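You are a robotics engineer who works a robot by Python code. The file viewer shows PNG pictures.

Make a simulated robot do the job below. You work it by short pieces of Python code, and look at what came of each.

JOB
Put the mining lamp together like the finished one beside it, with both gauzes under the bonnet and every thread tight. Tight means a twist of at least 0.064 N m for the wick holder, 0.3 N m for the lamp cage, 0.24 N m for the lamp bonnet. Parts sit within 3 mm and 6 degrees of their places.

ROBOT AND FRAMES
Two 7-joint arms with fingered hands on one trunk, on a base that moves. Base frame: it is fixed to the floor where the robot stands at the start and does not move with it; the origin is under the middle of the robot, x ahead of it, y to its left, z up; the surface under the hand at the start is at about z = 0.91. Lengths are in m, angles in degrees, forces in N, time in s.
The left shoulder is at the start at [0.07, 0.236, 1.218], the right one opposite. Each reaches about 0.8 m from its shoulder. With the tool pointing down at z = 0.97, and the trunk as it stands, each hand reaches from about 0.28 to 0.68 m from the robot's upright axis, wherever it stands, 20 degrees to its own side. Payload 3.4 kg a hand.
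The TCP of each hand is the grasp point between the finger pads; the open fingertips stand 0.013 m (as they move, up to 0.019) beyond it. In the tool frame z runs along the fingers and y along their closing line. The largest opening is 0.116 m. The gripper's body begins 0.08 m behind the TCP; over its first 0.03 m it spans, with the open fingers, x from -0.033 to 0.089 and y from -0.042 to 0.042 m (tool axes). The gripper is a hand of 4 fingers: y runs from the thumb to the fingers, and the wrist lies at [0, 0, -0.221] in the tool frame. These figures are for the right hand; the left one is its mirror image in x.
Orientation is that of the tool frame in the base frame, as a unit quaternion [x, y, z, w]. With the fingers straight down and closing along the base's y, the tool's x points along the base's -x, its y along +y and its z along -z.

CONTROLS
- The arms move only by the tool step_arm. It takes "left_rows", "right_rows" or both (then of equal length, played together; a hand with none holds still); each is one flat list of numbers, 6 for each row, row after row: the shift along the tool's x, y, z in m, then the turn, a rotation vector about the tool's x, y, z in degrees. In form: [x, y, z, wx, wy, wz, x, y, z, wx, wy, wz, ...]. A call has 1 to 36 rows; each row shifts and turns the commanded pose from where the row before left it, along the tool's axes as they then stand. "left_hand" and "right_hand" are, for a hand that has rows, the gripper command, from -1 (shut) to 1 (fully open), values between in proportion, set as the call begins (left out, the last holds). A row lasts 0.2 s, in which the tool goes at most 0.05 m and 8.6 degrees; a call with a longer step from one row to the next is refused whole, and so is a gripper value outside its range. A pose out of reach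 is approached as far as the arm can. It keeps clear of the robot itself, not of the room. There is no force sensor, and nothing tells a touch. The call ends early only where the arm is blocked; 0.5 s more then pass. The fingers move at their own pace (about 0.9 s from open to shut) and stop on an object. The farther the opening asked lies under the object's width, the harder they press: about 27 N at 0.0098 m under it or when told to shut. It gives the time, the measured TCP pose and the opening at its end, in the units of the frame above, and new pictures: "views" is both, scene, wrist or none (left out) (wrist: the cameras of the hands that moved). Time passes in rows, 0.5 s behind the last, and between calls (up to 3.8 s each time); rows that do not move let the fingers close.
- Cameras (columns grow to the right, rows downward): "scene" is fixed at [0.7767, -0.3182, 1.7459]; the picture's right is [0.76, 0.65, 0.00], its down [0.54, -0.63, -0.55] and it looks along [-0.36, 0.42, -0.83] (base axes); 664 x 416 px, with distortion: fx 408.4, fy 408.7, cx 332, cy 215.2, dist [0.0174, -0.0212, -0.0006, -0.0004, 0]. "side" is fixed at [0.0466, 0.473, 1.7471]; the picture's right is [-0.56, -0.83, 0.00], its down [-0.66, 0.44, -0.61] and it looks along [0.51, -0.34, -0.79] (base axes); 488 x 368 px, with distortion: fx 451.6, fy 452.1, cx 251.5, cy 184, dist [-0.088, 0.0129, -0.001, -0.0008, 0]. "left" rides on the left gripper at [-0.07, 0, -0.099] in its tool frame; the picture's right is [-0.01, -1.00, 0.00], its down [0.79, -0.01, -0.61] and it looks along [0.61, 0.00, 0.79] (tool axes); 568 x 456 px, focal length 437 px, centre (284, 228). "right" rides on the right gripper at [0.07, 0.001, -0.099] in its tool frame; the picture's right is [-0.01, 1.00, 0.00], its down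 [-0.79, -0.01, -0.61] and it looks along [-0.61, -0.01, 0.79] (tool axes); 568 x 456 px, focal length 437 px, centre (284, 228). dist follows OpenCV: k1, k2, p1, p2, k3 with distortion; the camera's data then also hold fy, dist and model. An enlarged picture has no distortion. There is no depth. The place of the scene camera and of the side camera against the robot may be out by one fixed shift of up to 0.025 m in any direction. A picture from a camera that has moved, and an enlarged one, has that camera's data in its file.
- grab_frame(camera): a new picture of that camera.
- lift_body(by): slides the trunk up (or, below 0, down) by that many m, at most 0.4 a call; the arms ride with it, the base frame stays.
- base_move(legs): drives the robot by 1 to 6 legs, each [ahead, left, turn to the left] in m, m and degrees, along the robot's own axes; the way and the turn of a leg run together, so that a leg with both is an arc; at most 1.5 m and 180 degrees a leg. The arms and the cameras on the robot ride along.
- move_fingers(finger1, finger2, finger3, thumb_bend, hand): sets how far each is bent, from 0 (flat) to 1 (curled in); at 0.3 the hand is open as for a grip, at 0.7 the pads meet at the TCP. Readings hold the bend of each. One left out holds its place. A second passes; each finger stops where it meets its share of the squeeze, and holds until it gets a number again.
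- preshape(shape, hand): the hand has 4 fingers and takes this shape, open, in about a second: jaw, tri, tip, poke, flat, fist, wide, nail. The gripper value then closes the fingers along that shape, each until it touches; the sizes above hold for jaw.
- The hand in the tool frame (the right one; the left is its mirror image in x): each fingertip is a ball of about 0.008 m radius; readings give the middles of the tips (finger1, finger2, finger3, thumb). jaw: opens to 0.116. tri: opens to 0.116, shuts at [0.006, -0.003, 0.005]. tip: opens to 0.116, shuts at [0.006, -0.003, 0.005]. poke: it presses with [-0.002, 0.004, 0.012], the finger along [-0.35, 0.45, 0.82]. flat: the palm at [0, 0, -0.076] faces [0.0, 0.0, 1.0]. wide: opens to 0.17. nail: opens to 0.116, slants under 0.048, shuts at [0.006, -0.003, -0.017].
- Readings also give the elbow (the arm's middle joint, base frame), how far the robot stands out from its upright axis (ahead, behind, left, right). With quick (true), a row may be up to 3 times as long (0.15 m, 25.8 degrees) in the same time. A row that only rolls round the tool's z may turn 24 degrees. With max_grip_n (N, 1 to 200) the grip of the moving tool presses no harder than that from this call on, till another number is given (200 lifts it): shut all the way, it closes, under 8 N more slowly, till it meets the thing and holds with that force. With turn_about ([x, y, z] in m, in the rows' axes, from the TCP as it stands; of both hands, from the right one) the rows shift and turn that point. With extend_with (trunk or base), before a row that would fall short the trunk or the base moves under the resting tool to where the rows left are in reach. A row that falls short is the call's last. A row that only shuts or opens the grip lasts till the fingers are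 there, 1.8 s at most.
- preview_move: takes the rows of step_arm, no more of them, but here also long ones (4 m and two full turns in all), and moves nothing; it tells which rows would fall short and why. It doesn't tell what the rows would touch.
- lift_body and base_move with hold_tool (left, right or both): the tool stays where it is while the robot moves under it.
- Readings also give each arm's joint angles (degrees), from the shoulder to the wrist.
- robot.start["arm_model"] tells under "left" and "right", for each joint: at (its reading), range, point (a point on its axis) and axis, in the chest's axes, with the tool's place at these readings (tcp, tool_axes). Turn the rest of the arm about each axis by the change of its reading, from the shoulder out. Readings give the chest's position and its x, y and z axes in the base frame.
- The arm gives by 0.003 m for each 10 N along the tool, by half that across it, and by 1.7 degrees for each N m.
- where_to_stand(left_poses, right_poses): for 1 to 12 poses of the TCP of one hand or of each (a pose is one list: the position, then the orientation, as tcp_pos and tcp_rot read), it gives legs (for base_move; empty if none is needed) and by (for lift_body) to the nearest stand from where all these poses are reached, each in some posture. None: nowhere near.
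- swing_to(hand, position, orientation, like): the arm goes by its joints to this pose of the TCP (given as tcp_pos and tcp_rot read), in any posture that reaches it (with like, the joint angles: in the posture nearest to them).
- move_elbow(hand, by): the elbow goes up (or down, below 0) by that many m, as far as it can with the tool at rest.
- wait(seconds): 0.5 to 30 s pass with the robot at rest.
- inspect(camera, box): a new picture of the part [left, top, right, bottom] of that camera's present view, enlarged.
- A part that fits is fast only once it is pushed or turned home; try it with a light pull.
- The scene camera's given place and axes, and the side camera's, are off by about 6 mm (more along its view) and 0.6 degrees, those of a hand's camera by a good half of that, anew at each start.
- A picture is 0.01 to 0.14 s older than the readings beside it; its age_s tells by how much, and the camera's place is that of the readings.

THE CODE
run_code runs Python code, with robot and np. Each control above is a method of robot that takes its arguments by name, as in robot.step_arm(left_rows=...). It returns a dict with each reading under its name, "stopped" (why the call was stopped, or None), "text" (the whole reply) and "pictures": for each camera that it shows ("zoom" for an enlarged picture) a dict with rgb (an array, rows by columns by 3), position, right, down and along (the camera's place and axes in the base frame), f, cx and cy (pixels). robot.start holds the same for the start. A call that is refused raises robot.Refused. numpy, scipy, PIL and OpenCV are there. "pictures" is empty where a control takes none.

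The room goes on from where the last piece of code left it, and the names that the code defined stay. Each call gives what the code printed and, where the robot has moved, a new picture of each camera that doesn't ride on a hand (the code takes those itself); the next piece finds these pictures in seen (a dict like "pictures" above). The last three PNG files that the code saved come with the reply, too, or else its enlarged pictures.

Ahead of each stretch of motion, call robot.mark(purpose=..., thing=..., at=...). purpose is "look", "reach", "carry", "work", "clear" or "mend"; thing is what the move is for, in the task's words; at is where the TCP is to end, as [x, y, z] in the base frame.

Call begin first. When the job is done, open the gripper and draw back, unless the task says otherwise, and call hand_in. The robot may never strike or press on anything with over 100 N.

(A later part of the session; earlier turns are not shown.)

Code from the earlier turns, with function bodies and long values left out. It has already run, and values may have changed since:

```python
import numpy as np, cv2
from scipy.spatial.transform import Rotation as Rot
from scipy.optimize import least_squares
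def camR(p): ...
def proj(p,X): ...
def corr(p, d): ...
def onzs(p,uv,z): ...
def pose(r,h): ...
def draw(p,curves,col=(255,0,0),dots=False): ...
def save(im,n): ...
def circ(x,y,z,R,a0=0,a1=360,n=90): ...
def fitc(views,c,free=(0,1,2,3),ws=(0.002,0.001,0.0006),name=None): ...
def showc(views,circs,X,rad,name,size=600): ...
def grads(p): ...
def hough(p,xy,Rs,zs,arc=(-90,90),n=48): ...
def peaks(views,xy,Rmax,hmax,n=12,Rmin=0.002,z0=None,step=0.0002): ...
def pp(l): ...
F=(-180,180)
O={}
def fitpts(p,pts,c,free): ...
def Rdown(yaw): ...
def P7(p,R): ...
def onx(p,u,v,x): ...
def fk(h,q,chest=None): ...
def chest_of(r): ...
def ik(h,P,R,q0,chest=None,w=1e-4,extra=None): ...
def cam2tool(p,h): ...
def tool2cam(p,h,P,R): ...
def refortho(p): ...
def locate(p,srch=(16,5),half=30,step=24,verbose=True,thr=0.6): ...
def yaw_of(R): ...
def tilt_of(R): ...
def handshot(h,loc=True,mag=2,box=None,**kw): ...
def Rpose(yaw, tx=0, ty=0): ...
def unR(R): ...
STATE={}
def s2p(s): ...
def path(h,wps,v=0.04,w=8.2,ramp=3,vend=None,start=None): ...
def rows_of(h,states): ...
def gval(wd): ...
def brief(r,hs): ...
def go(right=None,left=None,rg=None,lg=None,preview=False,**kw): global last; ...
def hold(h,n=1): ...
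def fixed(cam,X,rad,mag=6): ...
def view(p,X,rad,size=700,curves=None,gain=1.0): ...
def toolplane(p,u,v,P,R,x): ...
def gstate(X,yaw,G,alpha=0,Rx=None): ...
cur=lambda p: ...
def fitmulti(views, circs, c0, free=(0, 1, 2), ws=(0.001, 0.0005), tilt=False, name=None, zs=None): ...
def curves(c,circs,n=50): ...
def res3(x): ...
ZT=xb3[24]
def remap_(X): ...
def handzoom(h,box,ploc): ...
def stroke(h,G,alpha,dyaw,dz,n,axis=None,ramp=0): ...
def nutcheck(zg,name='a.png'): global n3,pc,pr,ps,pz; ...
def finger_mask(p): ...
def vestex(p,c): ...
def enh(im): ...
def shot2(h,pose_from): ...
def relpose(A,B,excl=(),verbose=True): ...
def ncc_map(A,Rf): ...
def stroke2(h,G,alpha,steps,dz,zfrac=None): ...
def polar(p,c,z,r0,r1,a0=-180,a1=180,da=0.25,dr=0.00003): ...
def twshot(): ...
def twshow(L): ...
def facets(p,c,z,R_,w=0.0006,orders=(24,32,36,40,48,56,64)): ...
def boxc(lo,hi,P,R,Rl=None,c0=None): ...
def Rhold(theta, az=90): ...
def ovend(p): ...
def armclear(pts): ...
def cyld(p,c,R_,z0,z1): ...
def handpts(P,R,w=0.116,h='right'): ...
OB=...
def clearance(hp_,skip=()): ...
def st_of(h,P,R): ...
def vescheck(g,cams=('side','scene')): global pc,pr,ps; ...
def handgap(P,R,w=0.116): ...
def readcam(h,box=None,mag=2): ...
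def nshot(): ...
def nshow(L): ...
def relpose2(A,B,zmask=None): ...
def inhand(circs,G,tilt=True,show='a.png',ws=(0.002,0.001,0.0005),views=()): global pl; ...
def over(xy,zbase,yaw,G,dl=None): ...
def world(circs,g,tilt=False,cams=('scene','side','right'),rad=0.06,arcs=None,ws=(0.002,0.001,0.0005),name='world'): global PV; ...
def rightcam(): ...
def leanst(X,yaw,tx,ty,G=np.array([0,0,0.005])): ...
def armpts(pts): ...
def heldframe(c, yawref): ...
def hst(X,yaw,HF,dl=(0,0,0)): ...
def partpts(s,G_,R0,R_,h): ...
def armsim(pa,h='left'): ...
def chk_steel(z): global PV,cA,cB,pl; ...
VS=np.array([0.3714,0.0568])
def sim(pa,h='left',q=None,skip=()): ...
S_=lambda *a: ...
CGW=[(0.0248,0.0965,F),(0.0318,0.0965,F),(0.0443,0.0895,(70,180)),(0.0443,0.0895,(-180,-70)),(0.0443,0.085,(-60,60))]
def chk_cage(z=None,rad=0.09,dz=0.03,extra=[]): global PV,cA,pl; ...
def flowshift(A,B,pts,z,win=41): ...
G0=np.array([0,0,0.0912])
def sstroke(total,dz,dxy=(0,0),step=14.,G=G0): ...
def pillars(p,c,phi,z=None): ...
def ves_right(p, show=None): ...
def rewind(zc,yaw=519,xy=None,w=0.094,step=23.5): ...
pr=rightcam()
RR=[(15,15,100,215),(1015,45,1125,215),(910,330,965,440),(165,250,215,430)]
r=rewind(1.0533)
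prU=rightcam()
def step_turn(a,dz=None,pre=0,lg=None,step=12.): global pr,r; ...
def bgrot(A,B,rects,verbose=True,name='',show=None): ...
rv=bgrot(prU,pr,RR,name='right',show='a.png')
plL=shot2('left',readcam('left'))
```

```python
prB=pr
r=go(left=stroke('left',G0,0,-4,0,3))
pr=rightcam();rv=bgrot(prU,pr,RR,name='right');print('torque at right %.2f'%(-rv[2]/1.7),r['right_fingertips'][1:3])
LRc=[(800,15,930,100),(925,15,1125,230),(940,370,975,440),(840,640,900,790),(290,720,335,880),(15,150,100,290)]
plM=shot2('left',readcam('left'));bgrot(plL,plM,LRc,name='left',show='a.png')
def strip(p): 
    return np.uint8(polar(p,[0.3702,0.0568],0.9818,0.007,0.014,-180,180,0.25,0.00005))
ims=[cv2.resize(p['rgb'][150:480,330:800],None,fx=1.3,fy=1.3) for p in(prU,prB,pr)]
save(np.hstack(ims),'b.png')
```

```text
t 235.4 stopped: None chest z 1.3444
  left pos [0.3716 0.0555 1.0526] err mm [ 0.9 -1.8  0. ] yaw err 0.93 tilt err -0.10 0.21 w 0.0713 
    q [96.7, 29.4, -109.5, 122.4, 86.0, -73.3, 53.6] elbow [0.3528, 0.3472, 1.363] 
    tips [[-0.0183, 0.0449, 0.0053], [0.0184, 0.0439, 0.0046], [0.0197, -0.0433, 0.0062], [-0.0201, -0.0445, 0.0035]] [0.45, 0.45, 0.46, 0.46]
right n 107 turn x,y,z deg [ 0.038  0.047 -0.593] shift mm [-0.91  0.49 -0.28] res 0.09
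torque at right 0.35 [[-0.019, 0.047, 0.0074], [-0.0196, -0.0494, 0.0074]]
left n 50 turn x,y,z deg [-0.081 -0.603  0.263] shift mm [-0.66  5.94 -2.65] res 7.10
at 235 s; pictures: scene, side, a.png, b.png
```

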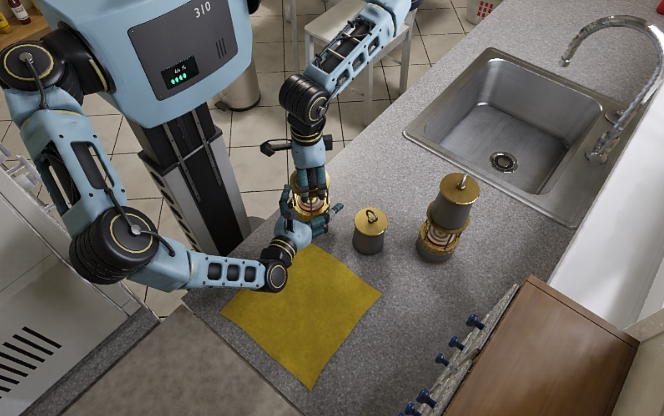

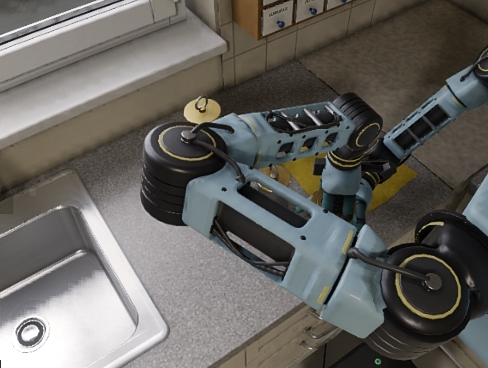

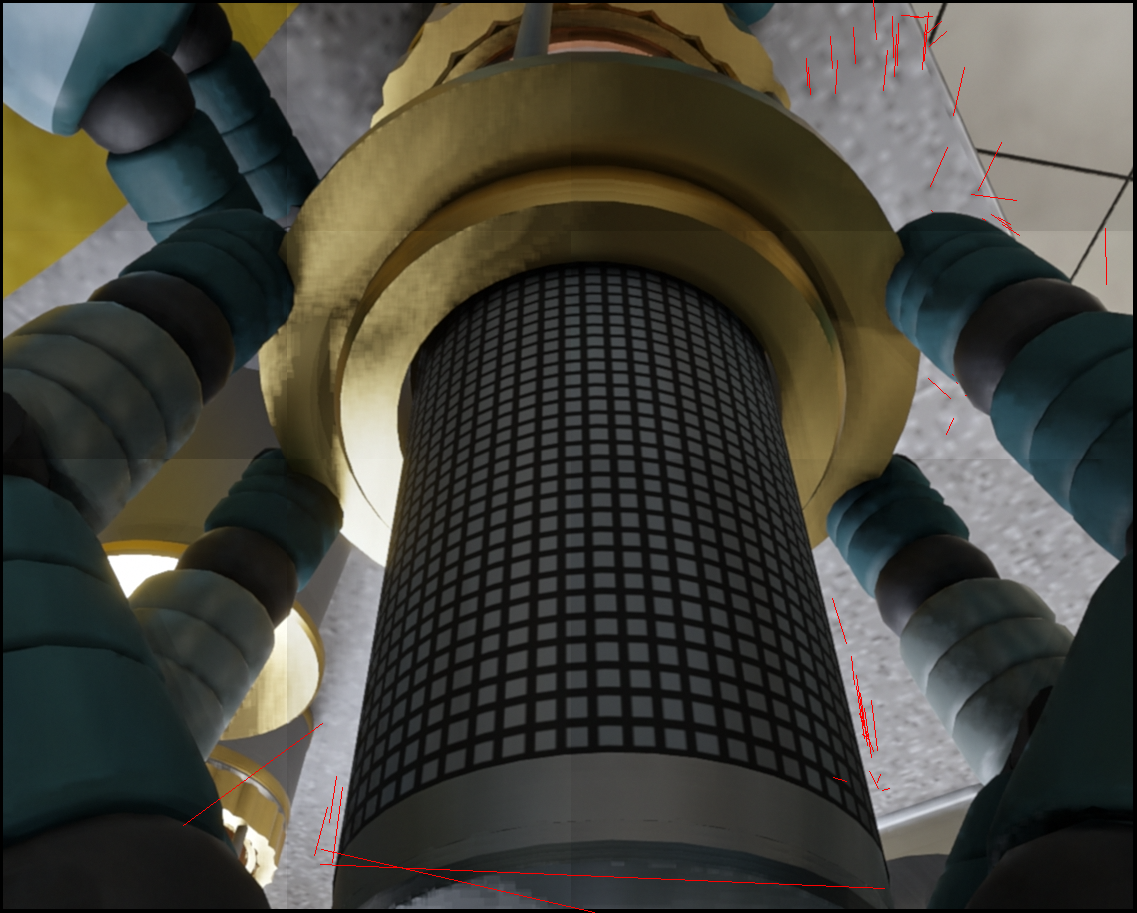

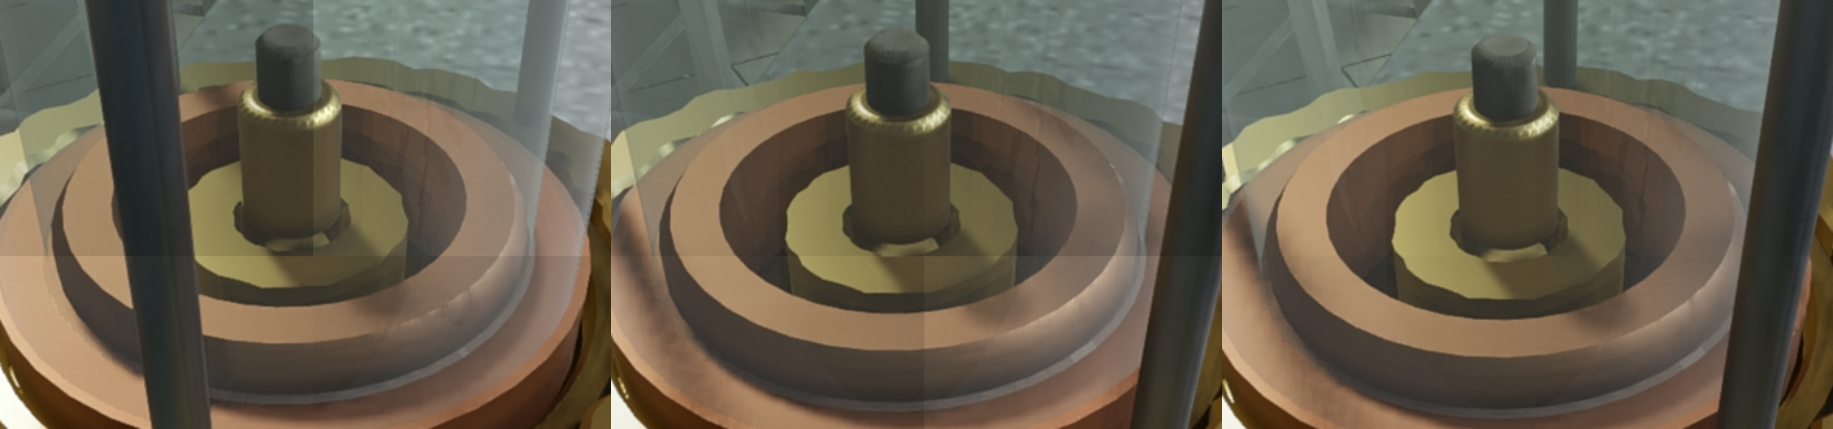

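```python
def angle_sig(p,cxy,z,r0,r1,a0,a1):
    im=polar(p,cxy,z,r0,r1,a0,a1,0.1,0.00005).astype(np.float32)
    return im
out=[];cs=[]
for p in (prU,prB,pr):
    cv_=ves_right(p);cs.append(cv_)
    out.append(np.vstack([cv2.resize(np.uint8(angle_sig(p,cv_[:2],0.9818,0.004,0.0135,-160,20)),(1800,150)),cv2.resize(np.uint8(angle_sig(p,cv_[:2],0.9762,0.034,0.046,-160,20)),(1800,120))]))
save(np.vstack(out),'a.png')
pp(peaks([(pr,F)],cs[-1][:2],0.014,0.085,n=6,Rmin=0.009))
```

```text
ves [0.3703 0.0567 0.97  ] tilt [0. 0.] med 0.00003 inl 0.91 54
ves [0.3704 0.0558 0.97  ] tilt [0. 0.] med 0.00011 inl 0.99 67
ves [0.3704 0.0549 0.97  ] tilt [0. 0.] med 0.00008 inl 0.98 66
R11.8 h72.2 (0.63)  R13.4 h70.8 (0.33)  R10.0 h29.8 (0.29)  R9.4 h45.0 (0.26)  R12.6 h48.8 (0.25)  R12.4 h32.8 (0.24)
at 235 s; pictures: a.png
```

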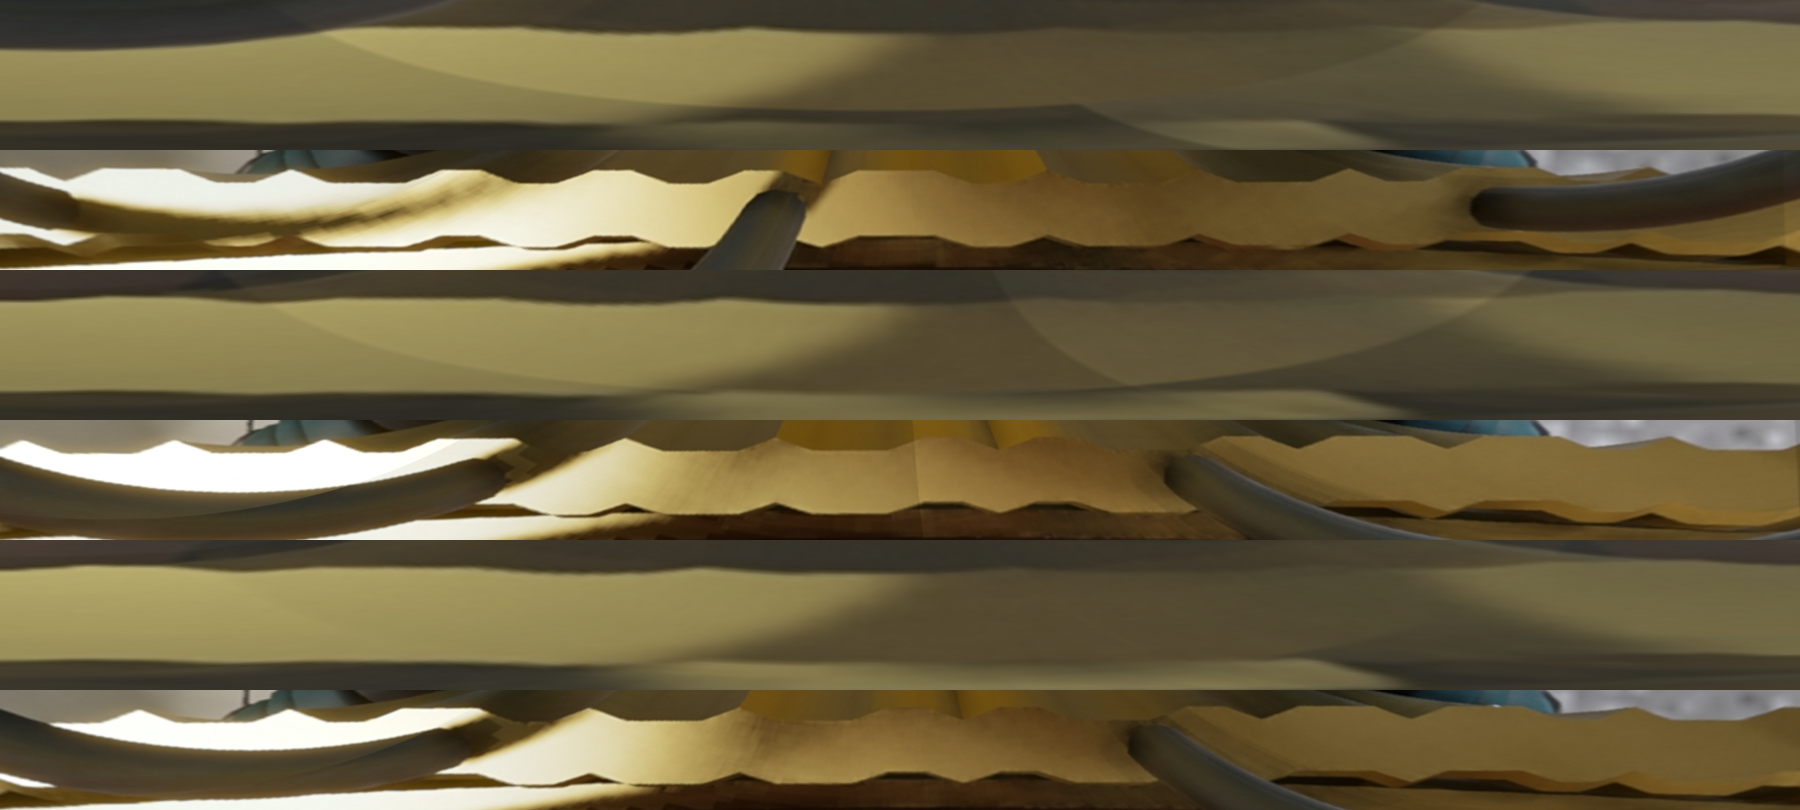

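```python
robot.mark(purpose='clear',thing='lamp cage',at=[float(VS[0]),float(VS[1]),1.155])
y_before=unR(pose(r,'left')[1])[0];q7b=r['left_joint angles'][6]
r=go(left=hold('left',2),lg=gval(0.096))
plN=shot2('left',plM)
LRc=[(810,15,915,95),(915,15,1125,190),(840,660,870,790),(290,720,335,880),(880,790,960,860),(15,150,90,280)]
rv=bgrot(plM,plN,LRc,name='left spring-back',show='a.png');print('torque %.2f'%(-rv[2]/1.7),'reading',y_before-unR(pose(r,'left')[1])[0],q7b-r['left_joint angles'][6])
pr2=rightcam();rv=bgrot(pr,pr2,RR,name='right spring-back');print('torque %.2f'%(rv[2]/1.7));bgrot(prU,pr2,RR,name='right vs unloaded');ves_right(pr2)
bn=O['bon'][:2]
PB=[fixed(k,np.r_[bn,0.975],0.09) for k in('scene','side')]
save(np.hstack([view(p,np.r_[bn,0.975],0.075,800,None,gain=1.3)[1] for p in PB]),'b.png')
pp(peaks([(p,(-70,70)) for p in PB],bn,0.04,0.1,n=12,Rmin=0.028))
```

```text
t 236.6 stopped: None chest z 1.3442
  left pos [0.3698 0.0577 1.0528] err mm [-0.9  0.4  0.2] yaw err -0.31 tilt err -0.05 0.10 w 0.0975 
    q [96.7, 29.5, -109.5, 122.5, 86.1, -73.3, 52.3] elbow [0.3498, 0.3453, 1.3627] 
    tips [[-0.0187, 0.0569, 0.0056], [0.0187, 0.056, 0.0048], [0.019, -0.0563, 0.0052], [-0.0183, -0.0563, 0.0048]] [0.37, 0.37, 0.37, 0.37]
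left spring-back n 63 turn x,y,z deg [0.168 1.533 1.205] shift mm [ 9.21 -0.12  4.96] res 5.47
torque -0.71 reading 1.2322788082600553 1.3000000000000043
right spring-back n 127 turn x,y,z deg [-0.031 -0.037  0.363] shift mm [ 0.62  0.18 -0.03] res 0.08
torque 0.21
right vs unloaded n 105 turn x,y,z deg [ 0.006  0.012 -0.236] shift mm [-0.33  0.65 -0.3 ] res 0.08
ves [0.3704 0.0548 0.97  ] tilt [0. 0.] med 0.00009 inl 0.91 68
R36.8 h87.6 (0.62)  R37.8 h92.4 (0.62)  R36.0 h92.0 (0.60)  R34.6 h87.0 (0.57)  R35.4 h88.4 (0.56)  R33.4 h82.0 (0.54)  R38.0 h95.6 (0.53)  R37.4 h0.4 (0.41)  R37.2 h8.4 (0.33)  R38.2 h10.4 (0.31)  R39.6 h13.4 (0.31)  R39.6 h19.6 (0.20)
at 237 s; pictures: scene, side, a.png, b.png
```

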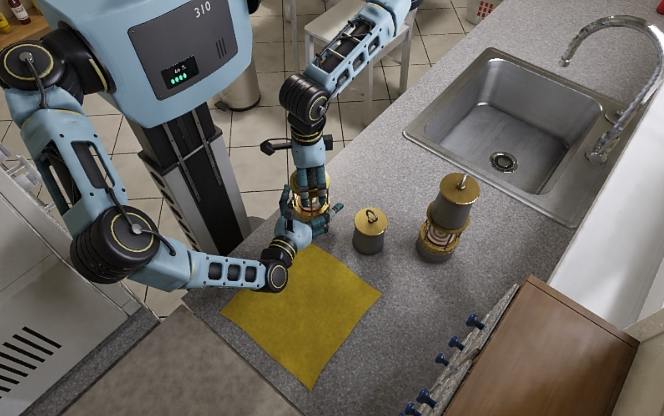

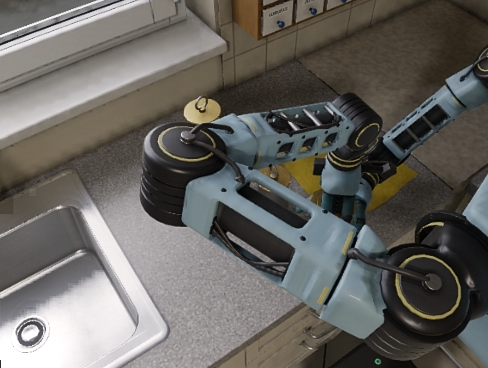

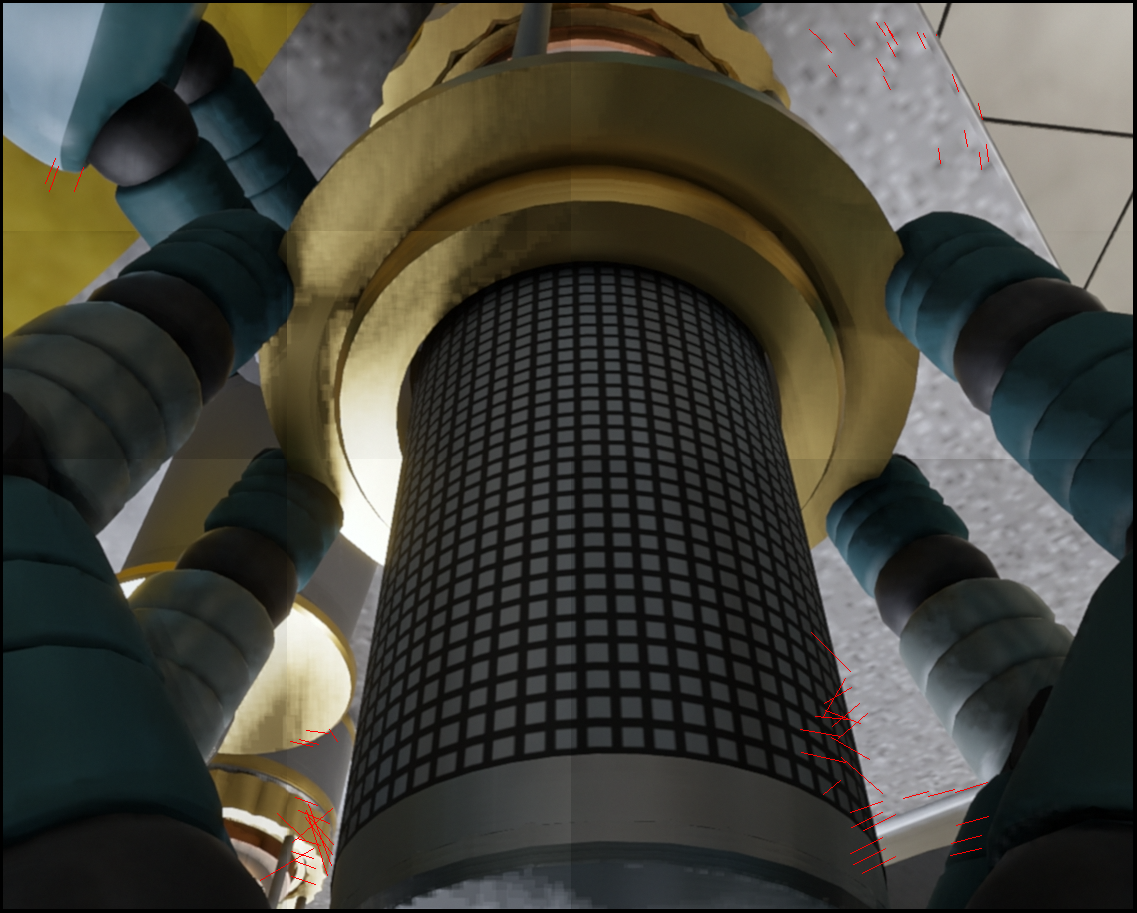

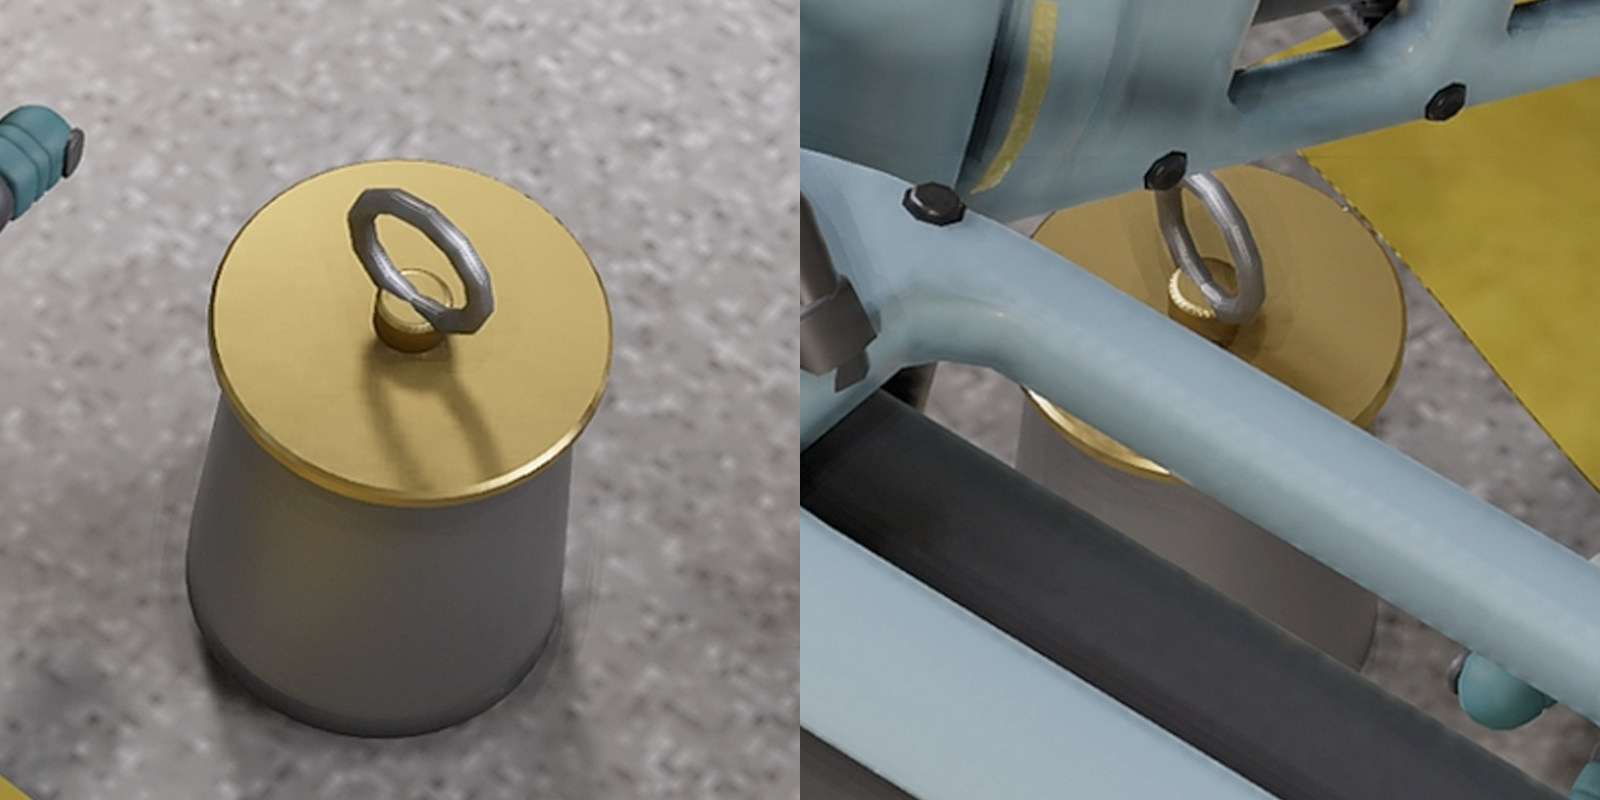

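```python
OB.pop('cage',None);OB['stack']=(VS,0.045,ZT,1.059)
bc=fitc([(PB[0],F)],(0.5197,0.0881,1.0019,0.0362),free=(0,1,3),ws=(0.001,0.0005),name='bonnet cap')
s0=STATE['left'].copy()
wps=[S_(s0[0],s0[1],1.12,425),S_(0.385,0.06,1.158,440),S_(0.46,0.076,1.15,480),S_(0.516,0.087,1.09,510),S_(*bn,1.05,519)]
pa=path('left',wps,v=0.035,w=11)
print(len(pa));q=sim(pa,skip=('stack',))
q=sim([S_(*bn,1.003,519),S_(*bn,1.12,519),S_(0.47,0.078,1.22,519),S_(*VS,1.23,519),S_(*VS,1.145,519),S_(*VS,1.145,195)],q=q,skip=('bonnet','bonring'))
```

```text
bonnet cap [0.5196 0.088  1.0019 0.036 ] h=0.0921 med 0.00005 [60]
13
[  0.371   0.057   1.064 411.787   0.      0.   ] q [  98   31 -108  123   88  -74   53] err 0.0000 0.00 arm (np.float64(0.109), 'g1') hand (np.float64(0.007), 'g1') gap 0.016
[  0.371   0.057   1.086 416.252   0.      0.   ] q [ 100   31 -106  124   91  -76   57] err 0.0000 0.00 arm (np.float64(0.132), 'g1') hand (np.float64(0.02), 'g1') gap 0.026
[  0.371   0.057   1.121 425.166   0.      0.   ] q [ 104   32 -103  124   97  -79   65] err 0.0000 0.00 arm (np.float64(0.166), 'g1') hand (np.float64(0.026), 'g1') gap 0.054
[  0.379   0.059   1.153 435.513   0.      0.   ] q [ 107   33 -100  122  102  -82   73] err 0.0000 0.00 arm (np.float64(0.198), 'g1') hand (np.float64(0.026), 'g1') gap 0.088
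[  0.394   0.062   1.158 446.474   0.      0.   ] q [ 108   33 -100  120  103  -82   81] err 0.0000 0.00 arm (np.float64(0.203), 'g1') hand (np.float64(0.021), 'g1') gap 0.105
[  0.414   0.066   1.156 457.435   0.      0.   ] q [ 108   33 -101  116  103  -82   88] err 0.0000 0.00 arm (np.float64(0.202), 'g1') hand (np.float64(0.016), 'g1') gap 0.102
[  0.437   0.071   1.154 468.395   0.      0.   ] q [ 107   32 -103  111  103  -82   95] err 0.0000 0.00 arm (np.float64(0.203), 'g1') hand (np.float64(0.014), 'g1') gap 0.091
[  0.459   0.076   1.15  479.356   0.      0.   ] q [ 107   32 -104  107  103  -82  102] err 0.0000 0.00 arm (np.float64(0.204), 'g1') hand (np.float64(0.011), 'g1') gap 0.087
[  0.482   0.08    1.139 490.316   0.      0.   ] q [ 106   30 -105  102  102  -80  109] err 0.0000 0.00 arm (np.float64(0.2), 'g1') hand (np.float64(0.021), 'g1') gap 0.087
[  0.504   0.085   1.115 501.277   0.      0.   ] q [ 103   29 -107   96  100  -78  116] err 0.0000 0.00 arm (np.float64(0.168), 'lampring') hand (np.float64(0.047), 'g1') gap 0.09
[  0.517   0.087   1.084 511.89    0.      0.   ] q [ 100   27 -109   92   99  -75  124] err 0.0000 0.00 arm (np.float64(0.138), 'lampring') hand (np.float64(0.049), 'bonring') gap 0.074
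[  0.519   0.088   1.061 516.952   0.      0.   ] q [  98   26 -111   91   97  -73  129] err 0.0000 0.00 arm (np.float64(0.122), 'lampring') hand (np.float64(0.039), 'bonring') gap 0.055
[  0.52    0.088   1.05  519.      0.      0.   ] q [  97   26 -111   90   96  -72  131] err 0.0000 0.00 arm (np.float64(0.116), 'lampring') hand (np.float64(0.036), 'bonring') gap 0.047
[  0.52    0.088   1.003 519.      0.      0.   ] q [  92   24 -114   87   93  -67  131] err 0.0000 0.00 arm (np.float64(0.092), 'lampb') hand (np.float64(0.042), 'lamp') gap 0.019
[  0.52    0.088   1.12  519.      0.      0.   ] q [ 103   28 -107   92  102  -79  130] err 0.0000 0.00 arm (np.float64(0.162), 'lampring') hand (np.float64(0.05), 'lampb') gap 0.101
[  0.47    0.078   1.22  519.      0.      0.   ] q [ 114   31 -100  101  110  -88  137] err 0.0000 0.00 arm (np.float64(0.27), 'lampring') hand (np.float64(0.089), 'g1') gap 0.15
[  0.371   0.057   1.23  519.      0.      0.   ] q [119  33 -97 120 116 -86 154] err 0.0000 0.00 arm (np.float64(0.275), 'g1') hand (np.float64(0.096), 'g1') gap 0.15
[  0.371   0.057   1.145 519.      0.      0.   ] q [ 111   31 -105  124  103  -77  157] err 0.0000 0.00 arm (np.float64(0.19), 'g1') hand (np.float64(0.03), 'g1') gap 0.071
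[  0.371   0.057   1.145 195.      0.      0.   ] q [ 150    8 -139  124  143  -44  169] err 0.0000 0.00 arm (np.float64(0.19), 'g1') hand (np.float64(0.03), 'g1') gap 0.069
at 237 s; pictures: none, as the robot has not moved
```

```python
robot.mark(purpose='reach',thing='lamp bonnet',at=[0.5196,0.088,1.003])
bn=np.array([0.5196,0.088])
wps=[S_(s0[0],s0[1],1.125,425),S_(0.385,0.06,1.165,440),S_(0.46,0.076,1.157,480),S_(0.516,0.087,1.09,510),S_(*bn,1.025,519)]
r=go(left=path('left',wps,v=0.035,w=11),quick=True)
pl=handshot('left')
BNC=[(0.036,0.0921,F)]
cb=fitmulti([(pl,F)],BNC,np.r_[bn,ZT],free=(0,1),ws=(0.0015,0.0008,0.0004),name='bonnet(hand loc)')
P2,R2=cam2tool(pl,'left');print('bonnet base in tool',R2.inv().apply(cb[:3]-P2))
save(draw(pl,curves(cb,BNC),dots=True),'b.png')
pp(peaks([(pl,F)],cb[:2],0.04,0.1,n=8,Rmin=0.028))
PV=[fixed(k,np.r_[VS,1.03],0.11) for k in('scene','side')]
cA=fitmulti([(p,F) for p in PV],CGW,np.r_[0.3703,0.055,0.9618],ws=(0.002,0.001,0.0005),name='cage fixed')
top=fitc([(p,F) for p in PV],(0.3703,0.055,1.1242,0.0198),free=(0,1,2),ws=(0.0015,0.0008,0.0005),name='top')
save(np.hstack([view(p,np.r_[VS,1.03],0.1,800,curves(cA,CGW)+[circ(*top,n=40)],gain=1.3)[1] for p in PV]),'a.png')
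```

```text
t 240.2 stopped: None chest z 1.3516
  left pos [0.5198 0.0872 1.0257] err mm [ 0.2 -0.8  0.7] yaw err -0.32 tilt err 0.13 0.09 w 0.0974 
    q [93.0, 24.7, -111.9, 88.7, 93.2, -69.4, 131.6] elbow [0.3613, 0.3241, 1.3537] 
    tips [[-0.0193, 0.0558, 0.0046], [0.0187, 0.056, 0.0048], [0.019, -0.0563, 0.0052], [-0.0183, -0.0563, 0.0048]] [0.37, 0.37, 0.37, 0.37]
locate n=88 med=0.00003 spread [0.075  0.0564]
left seen tcp [0.5203 0.0869 1.0253] yaw 158.76 tilt [-0.0128 -0.0513] | read [0.5198 0.0872 1.0257] yaw 158.68 | cmd (array([0.5196, 0.088 , 1.025 ]), np.float64(159.0))
bonnet(hand loc) [0.5196 0.0882 0.9098] tilt [0. 0.] med 0.00003 inl 0.95 64
bonnet base in tool [0.0012 0.0011 0.1155]
R37.0 h90.8 (0.74)  R36.0 h92.0 (0.66)  R38.4 h96.8 (0.22)  R37.8 h99.2 (0.22)  R38.8 h98.0 (0.21)  R37.0 h10.2 (0.20)  R36.2 h84.4 (0.20)  R39.2 h99.8 (0.19)
cage fixed [0.3703 0.0553 0.9615] tilt [0. 0.] med 0.00027 inl 0.38 280
top [0.3699 0.055  1.1242 0.0198] h=0.2143 med 0.00010 [64, 60]
at 240 s; pictures: scene, side, b.png, a.png
```

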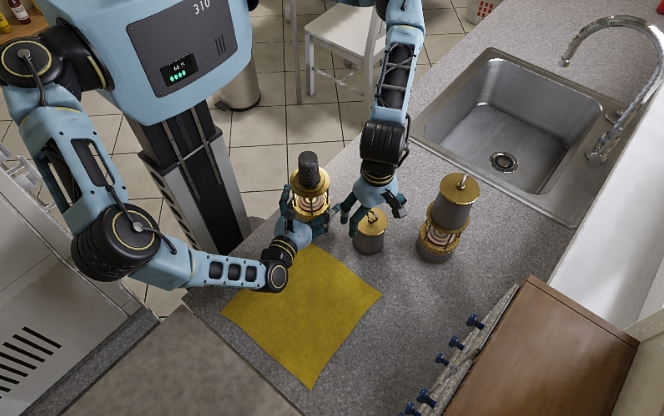

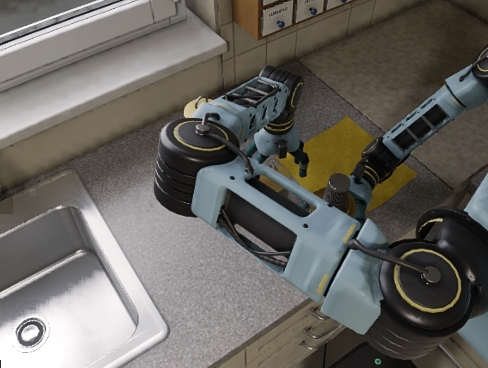

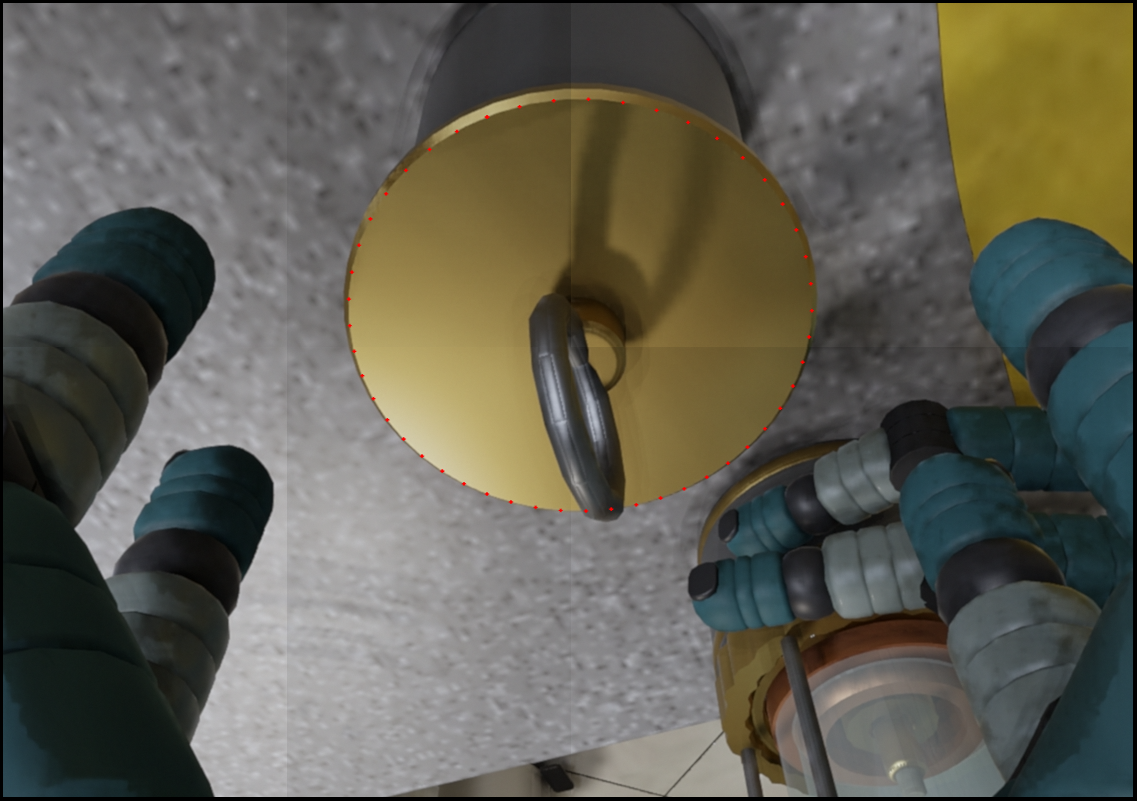

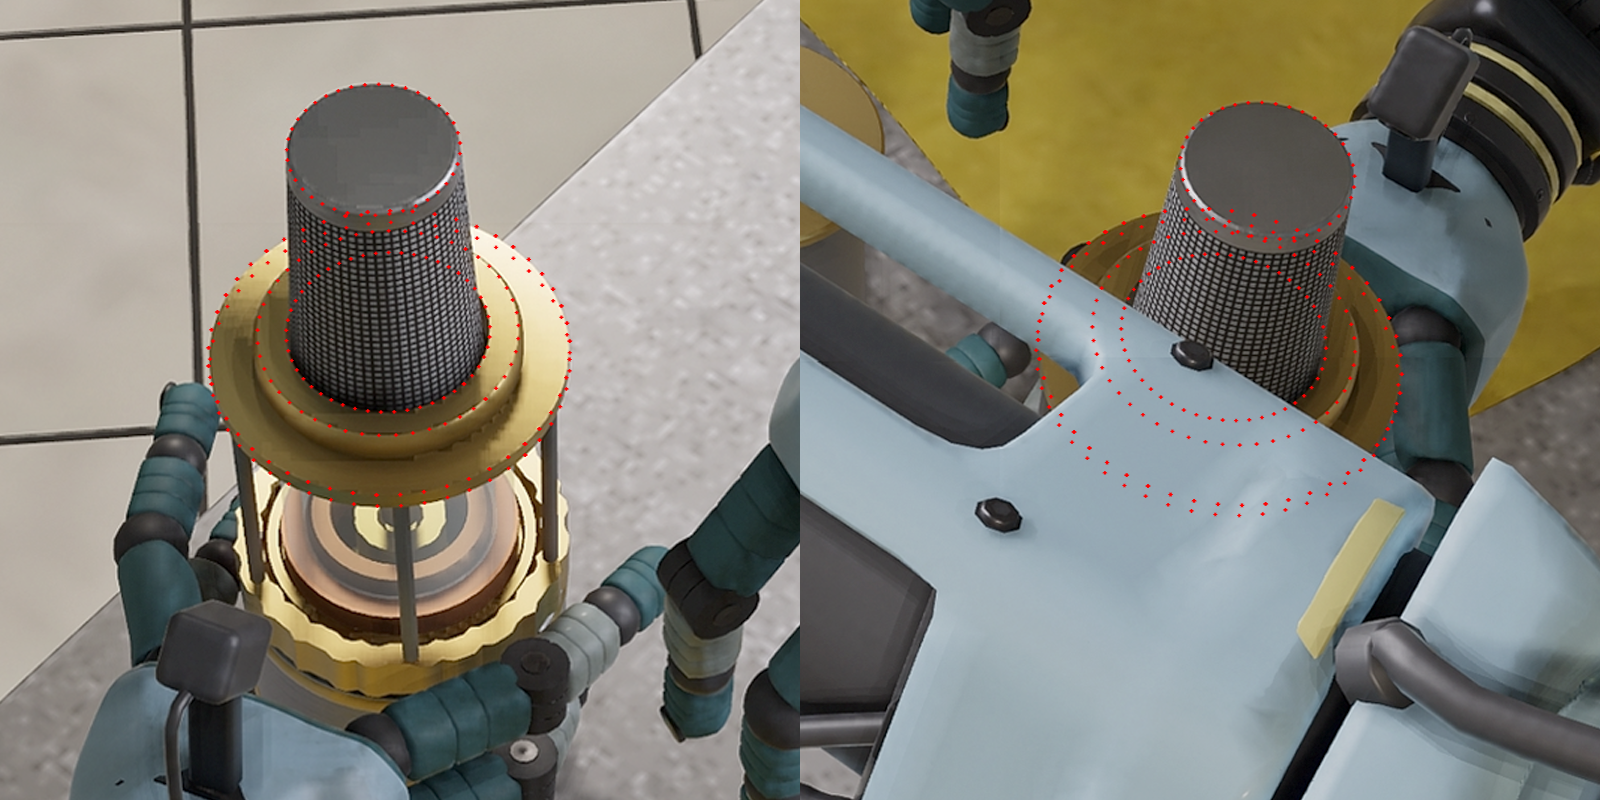

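```python
VS=np.array([0.3702,0.0552])
r=go(left=path('left',[S_(0.5191,0.0889,1.003,519)],v=0.012),lg=gval(0.082))
pl=handshot('left')
cb=fitmulti([(pl,F)],BNC,np.r_[bn,ZT],free=(0,1),ws=(0.0015,0.0008,0.0004),name='bonnet(hand loc)')
P2,R2=cam2tool(pl,'left');gb=R2.inv().apply(cb[:3]-P2);print('bonnet base in tool',gb)
if np.hypot(*gb[:2])<0.0015 and abs(gb[2]-0.0943)<0.0012:
    r=go(left=hold('left',4),lg=-1)
    pl=handshot('left');bon0=pl
    cb=fitmulti([(pl,F)],BNC,np.r_[bn,ZT],free=(0,1),ws=(0.0015,0.0008,0.0004),name='bonnet(hand loc)')
    P2,R2=cam2tool(pl,'left');GB=R2.inv().apply(cb[:3]-P2);print('gripped; bonnet base in tool',GB)
save(draw(pl,curves(cb,BNC),dots=True),'b.png')
```

```text
t 241.6 stopped: None chest z 1.3467
  left pos [0.5195 0.0878 1.0034] err mm [ 0.4 -1.1  0.4] yaw err -0.20 tilt err -0.11 0.02 w 0.0799 
    q [92.0, 23.8, -114.3, 87.4, 93.0, -66.7, 131.3] elbow [0.3619, 0.3218, 1.3442] 
    tips [[-0.0194, 0.0477, 0.005], [0.0194, 0.0482, 0.0038], [0.0185, -0.0477, 0.0047], [-0.0191, -0.0494, 0.0039]] [0.42, 0.42, 0.42, 0.43]
locate n=44 med=0.00004 spread [0.0839 0.0374]
left seen tcp [0.5198 0.0888 1.0026] yaw 158.79 tilt [-0.1557 -0.0051] | read [0.5195 0.0878 1.0034] yaw 158.80 | cmd (array([0.5191, 0.0889, 1.003 ]), np.float64(159.0))
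bonnet(hand loc) [0.5196 0.0881 0.9098] tilt [0. 0.] med 0.00003 inl 0.95 59
bonnet base in tool [-0.0004 -0.0006  0.0928]
at 242 s; pictures: scene, side, b.png
```

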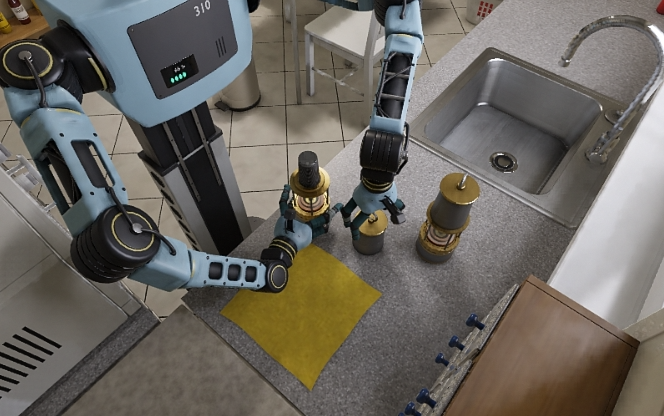

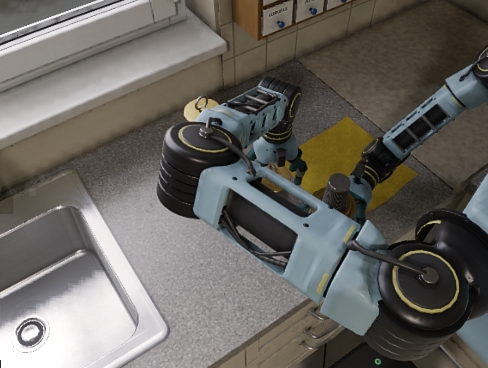

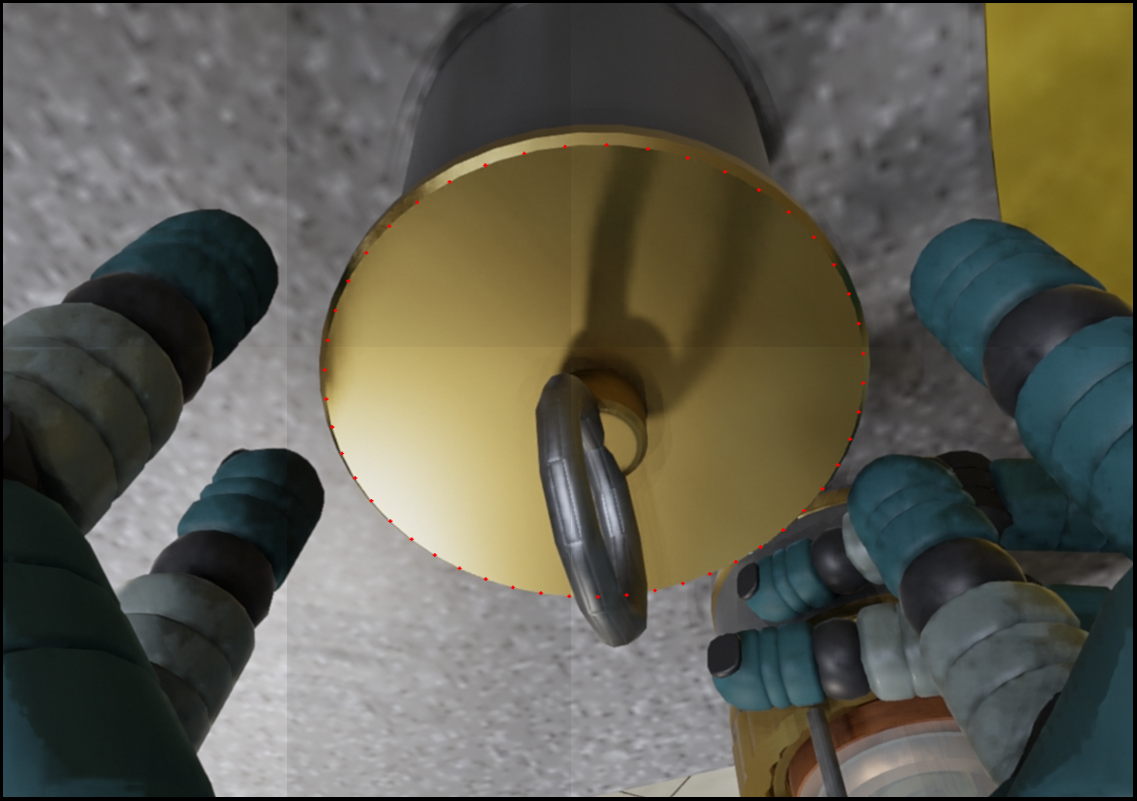

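```python
s=STATE['left'].copy();s[2]+=0.001
r=go(left=[s]*4,lg=-1)
pl=handshot('left');bon0=pl
cb=fitmulti([(pl,F)],BNC,np.r_[bn,ZT],ws=(0.0015,0.0008,0.0004),name='bonnet(hand loc)')
P2,R2=cam2tool(pl,'left');GB=R2.inv().apply(cb[:3]-P2);print('gripped; bonnet base in tool',GB)
robot.mark(purpose='carry',thing='lamp bonnet',at=[float(VS[0]),float(VS[1]),1.15])
s=STATE['left'].copy();s[2]+=0.035
r=go(left=path('left',[s],v=0.014))
pl=readcam('left')
save(np.hstack([cv2.resize(bon0['rgb'],None,fx=0.8,fy=0.8),cv2.resize(pl['rgb'],None,fx=0.8,fy=0.8)]),'a.png')
```

```text
t 243.1 stopped: None chest z 1.3467
  left pos [0.5194 0.0875 1.0037] err mm [ 0.3 -1.4 -0.3] yaw err -0.32 tilt err -0.11 0.02 w 0.0563 
    q [92.1, 23.7, -114.2, 87.3, 93.1, -66.8, 131.3] elbow [0.3612, 0.3197, 1.3429] 
    tips [[-0.0186, 0.0384, 0.0053], [0.0189, 0.0372, 0.0048], [0.0191, -0.0351, 0.0054], [-0.0194, -0.0349, 0.0041]] [0.49, 0.5, 0.51, 0.51]
locate n=40 med=0.00003 spread [0.0858 0.0277]
left seen tcp [0.5201 0.0879 1.004 ] yaw 158.78 tilt [-0.1112 -0.0193] | read [0.5194 0.0875 1.0037] yaw 158.68 | cmd (array([0.5191, 0.0889, 1.004 ]), np.float64(159.0))
bonnet(hand loc) [0.5197 0.0884 0.9099] tilt [0. 0.] med 0.00004 inl 0.86 58
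gripped; bonnet base in tool [0.0004 0.0004 0.0941]
t 244.5 stopped: None chest z 1.3467
  left pos [0.5197 0.0881 1.0379] err mm [ 0.6 -0.8 -1.1] yaw err -0.32 tilt err -0.11 0.02 w 0.0559 
    q [95.2, 25.3, -111.8, 89.9, 94.9, -70.5, 131.6] elbow [0.3586, 0.327, 1.362] 
    tips [[-0.0186, 0.0384, 0.0053], [0.0189, 0.0372, 0.0048], [0.0191, -0.0351, 0.0054], [-0.0194, -0.0349, 0.0041]] [0.49, 0.5, 0.51, 0.5]
at 244 s; pictures: scene, side, a.png
```

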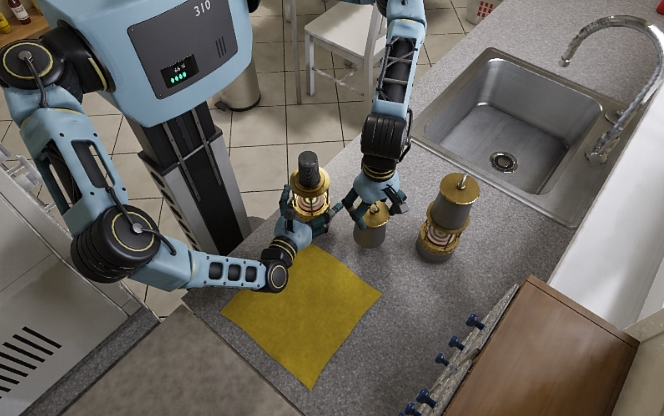

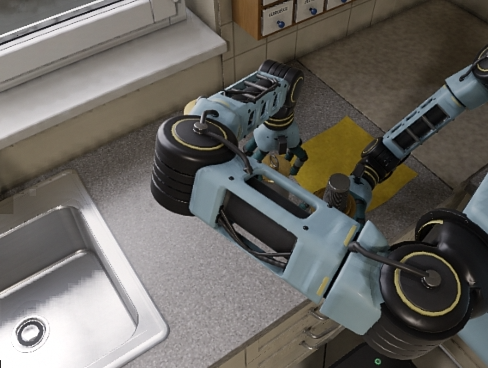

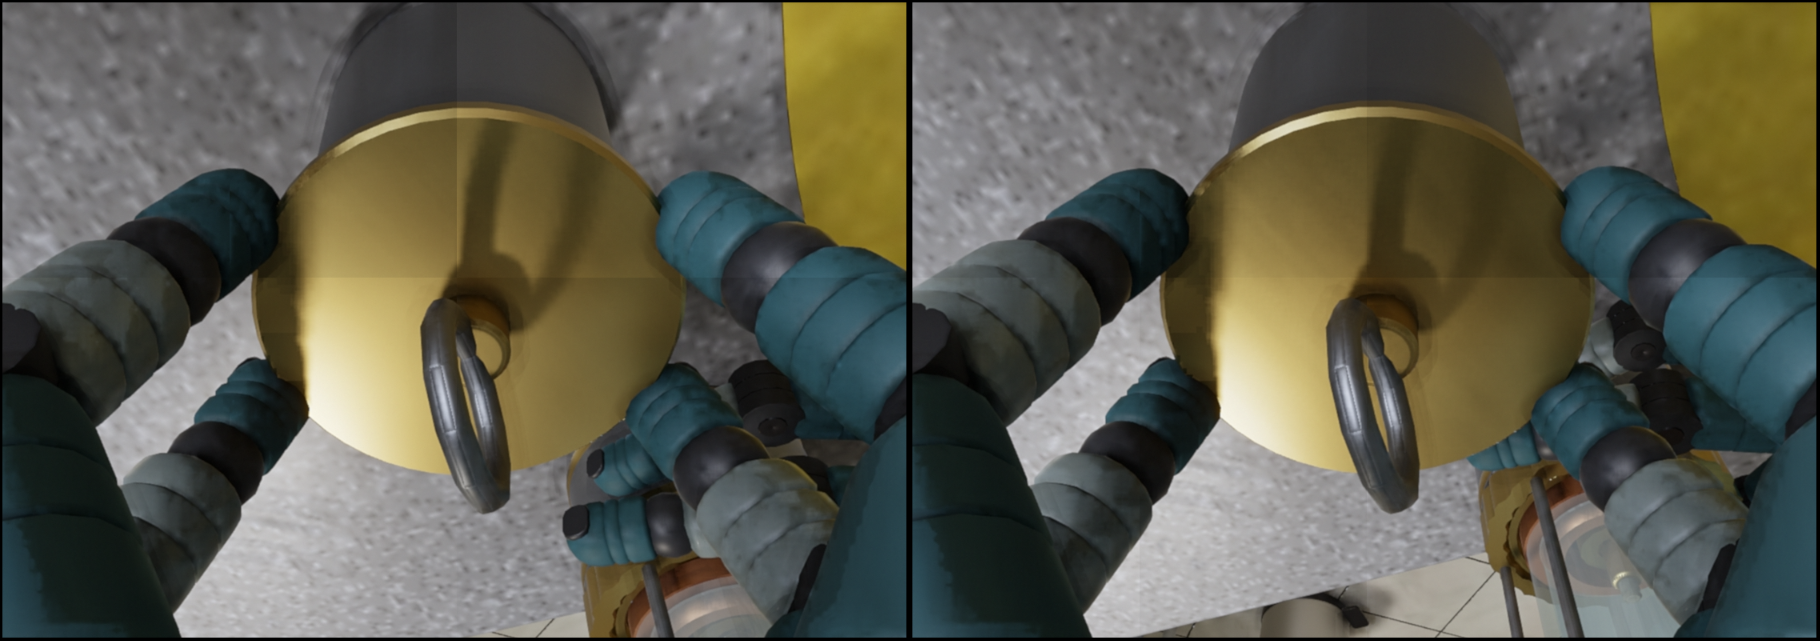

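```python
dL=np.array([0.0008,-0.0003,0.0006])
OB['stack']=(VS,0.045,ZT,1.059);OB['g1']=(VS,0.022,ZT,1.126)
sT=over(VS,1.066,519,GB);sM=over(VS,1.122,519,GB)
pa=path('left',[S_(0.505,0.085,1.15,519),S_(0.452,0.073,1.234,519),S_(0.392,0.060,1.243,519),S_(sM[0]+0.001,sM[1],1.228,519),S_(sM[0],sM[1],1.20,519),sT],v=0.03,w=6)
print(len(pa));print([(round(s[0],3),round(s[2],3),float(clearance(partpts(s,GB,None,0.0375,0)+partpts(s,GB,None,0.033,0),skip=('bonnet','bonring'))[0])) for s in pa])
```

```text
15
[(np.float64(0.519), np.float64(1.048), 0.067), (np.float64(0.518), np.float64(1.067), 0.066), (np.float64(0.515), np.float64(1.095), 0.063), (np.float64(0.51), np.float64(1.124), 0.058), (np.float64(0.504), np.float64(1.152), 0.052), (np.float64(0.495), np.float64(1.18), 0.051), (np.float64(0.482), np.float64(1.205), 0.052), (np.float64(0.464), np.float64(1.227), 0.034), (np.float64(0.438), np.float64(1.238), 0.02), (np.float64(0.41), np.float64(1.242), 0.022), (np.float64(0.382), np.float64(1.24), 0.02), (np.float64(0.37), np.float64(1.216), 0.007), (np.float64(0.37), np.float64(1.188), 0.007), (np.float64(0.37), np.float64(1.169), 0.007), (np.float64(0.37), np.float64(1.16), 0.006)]
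at 244 s; pictures: none, as the robot has not moved
```

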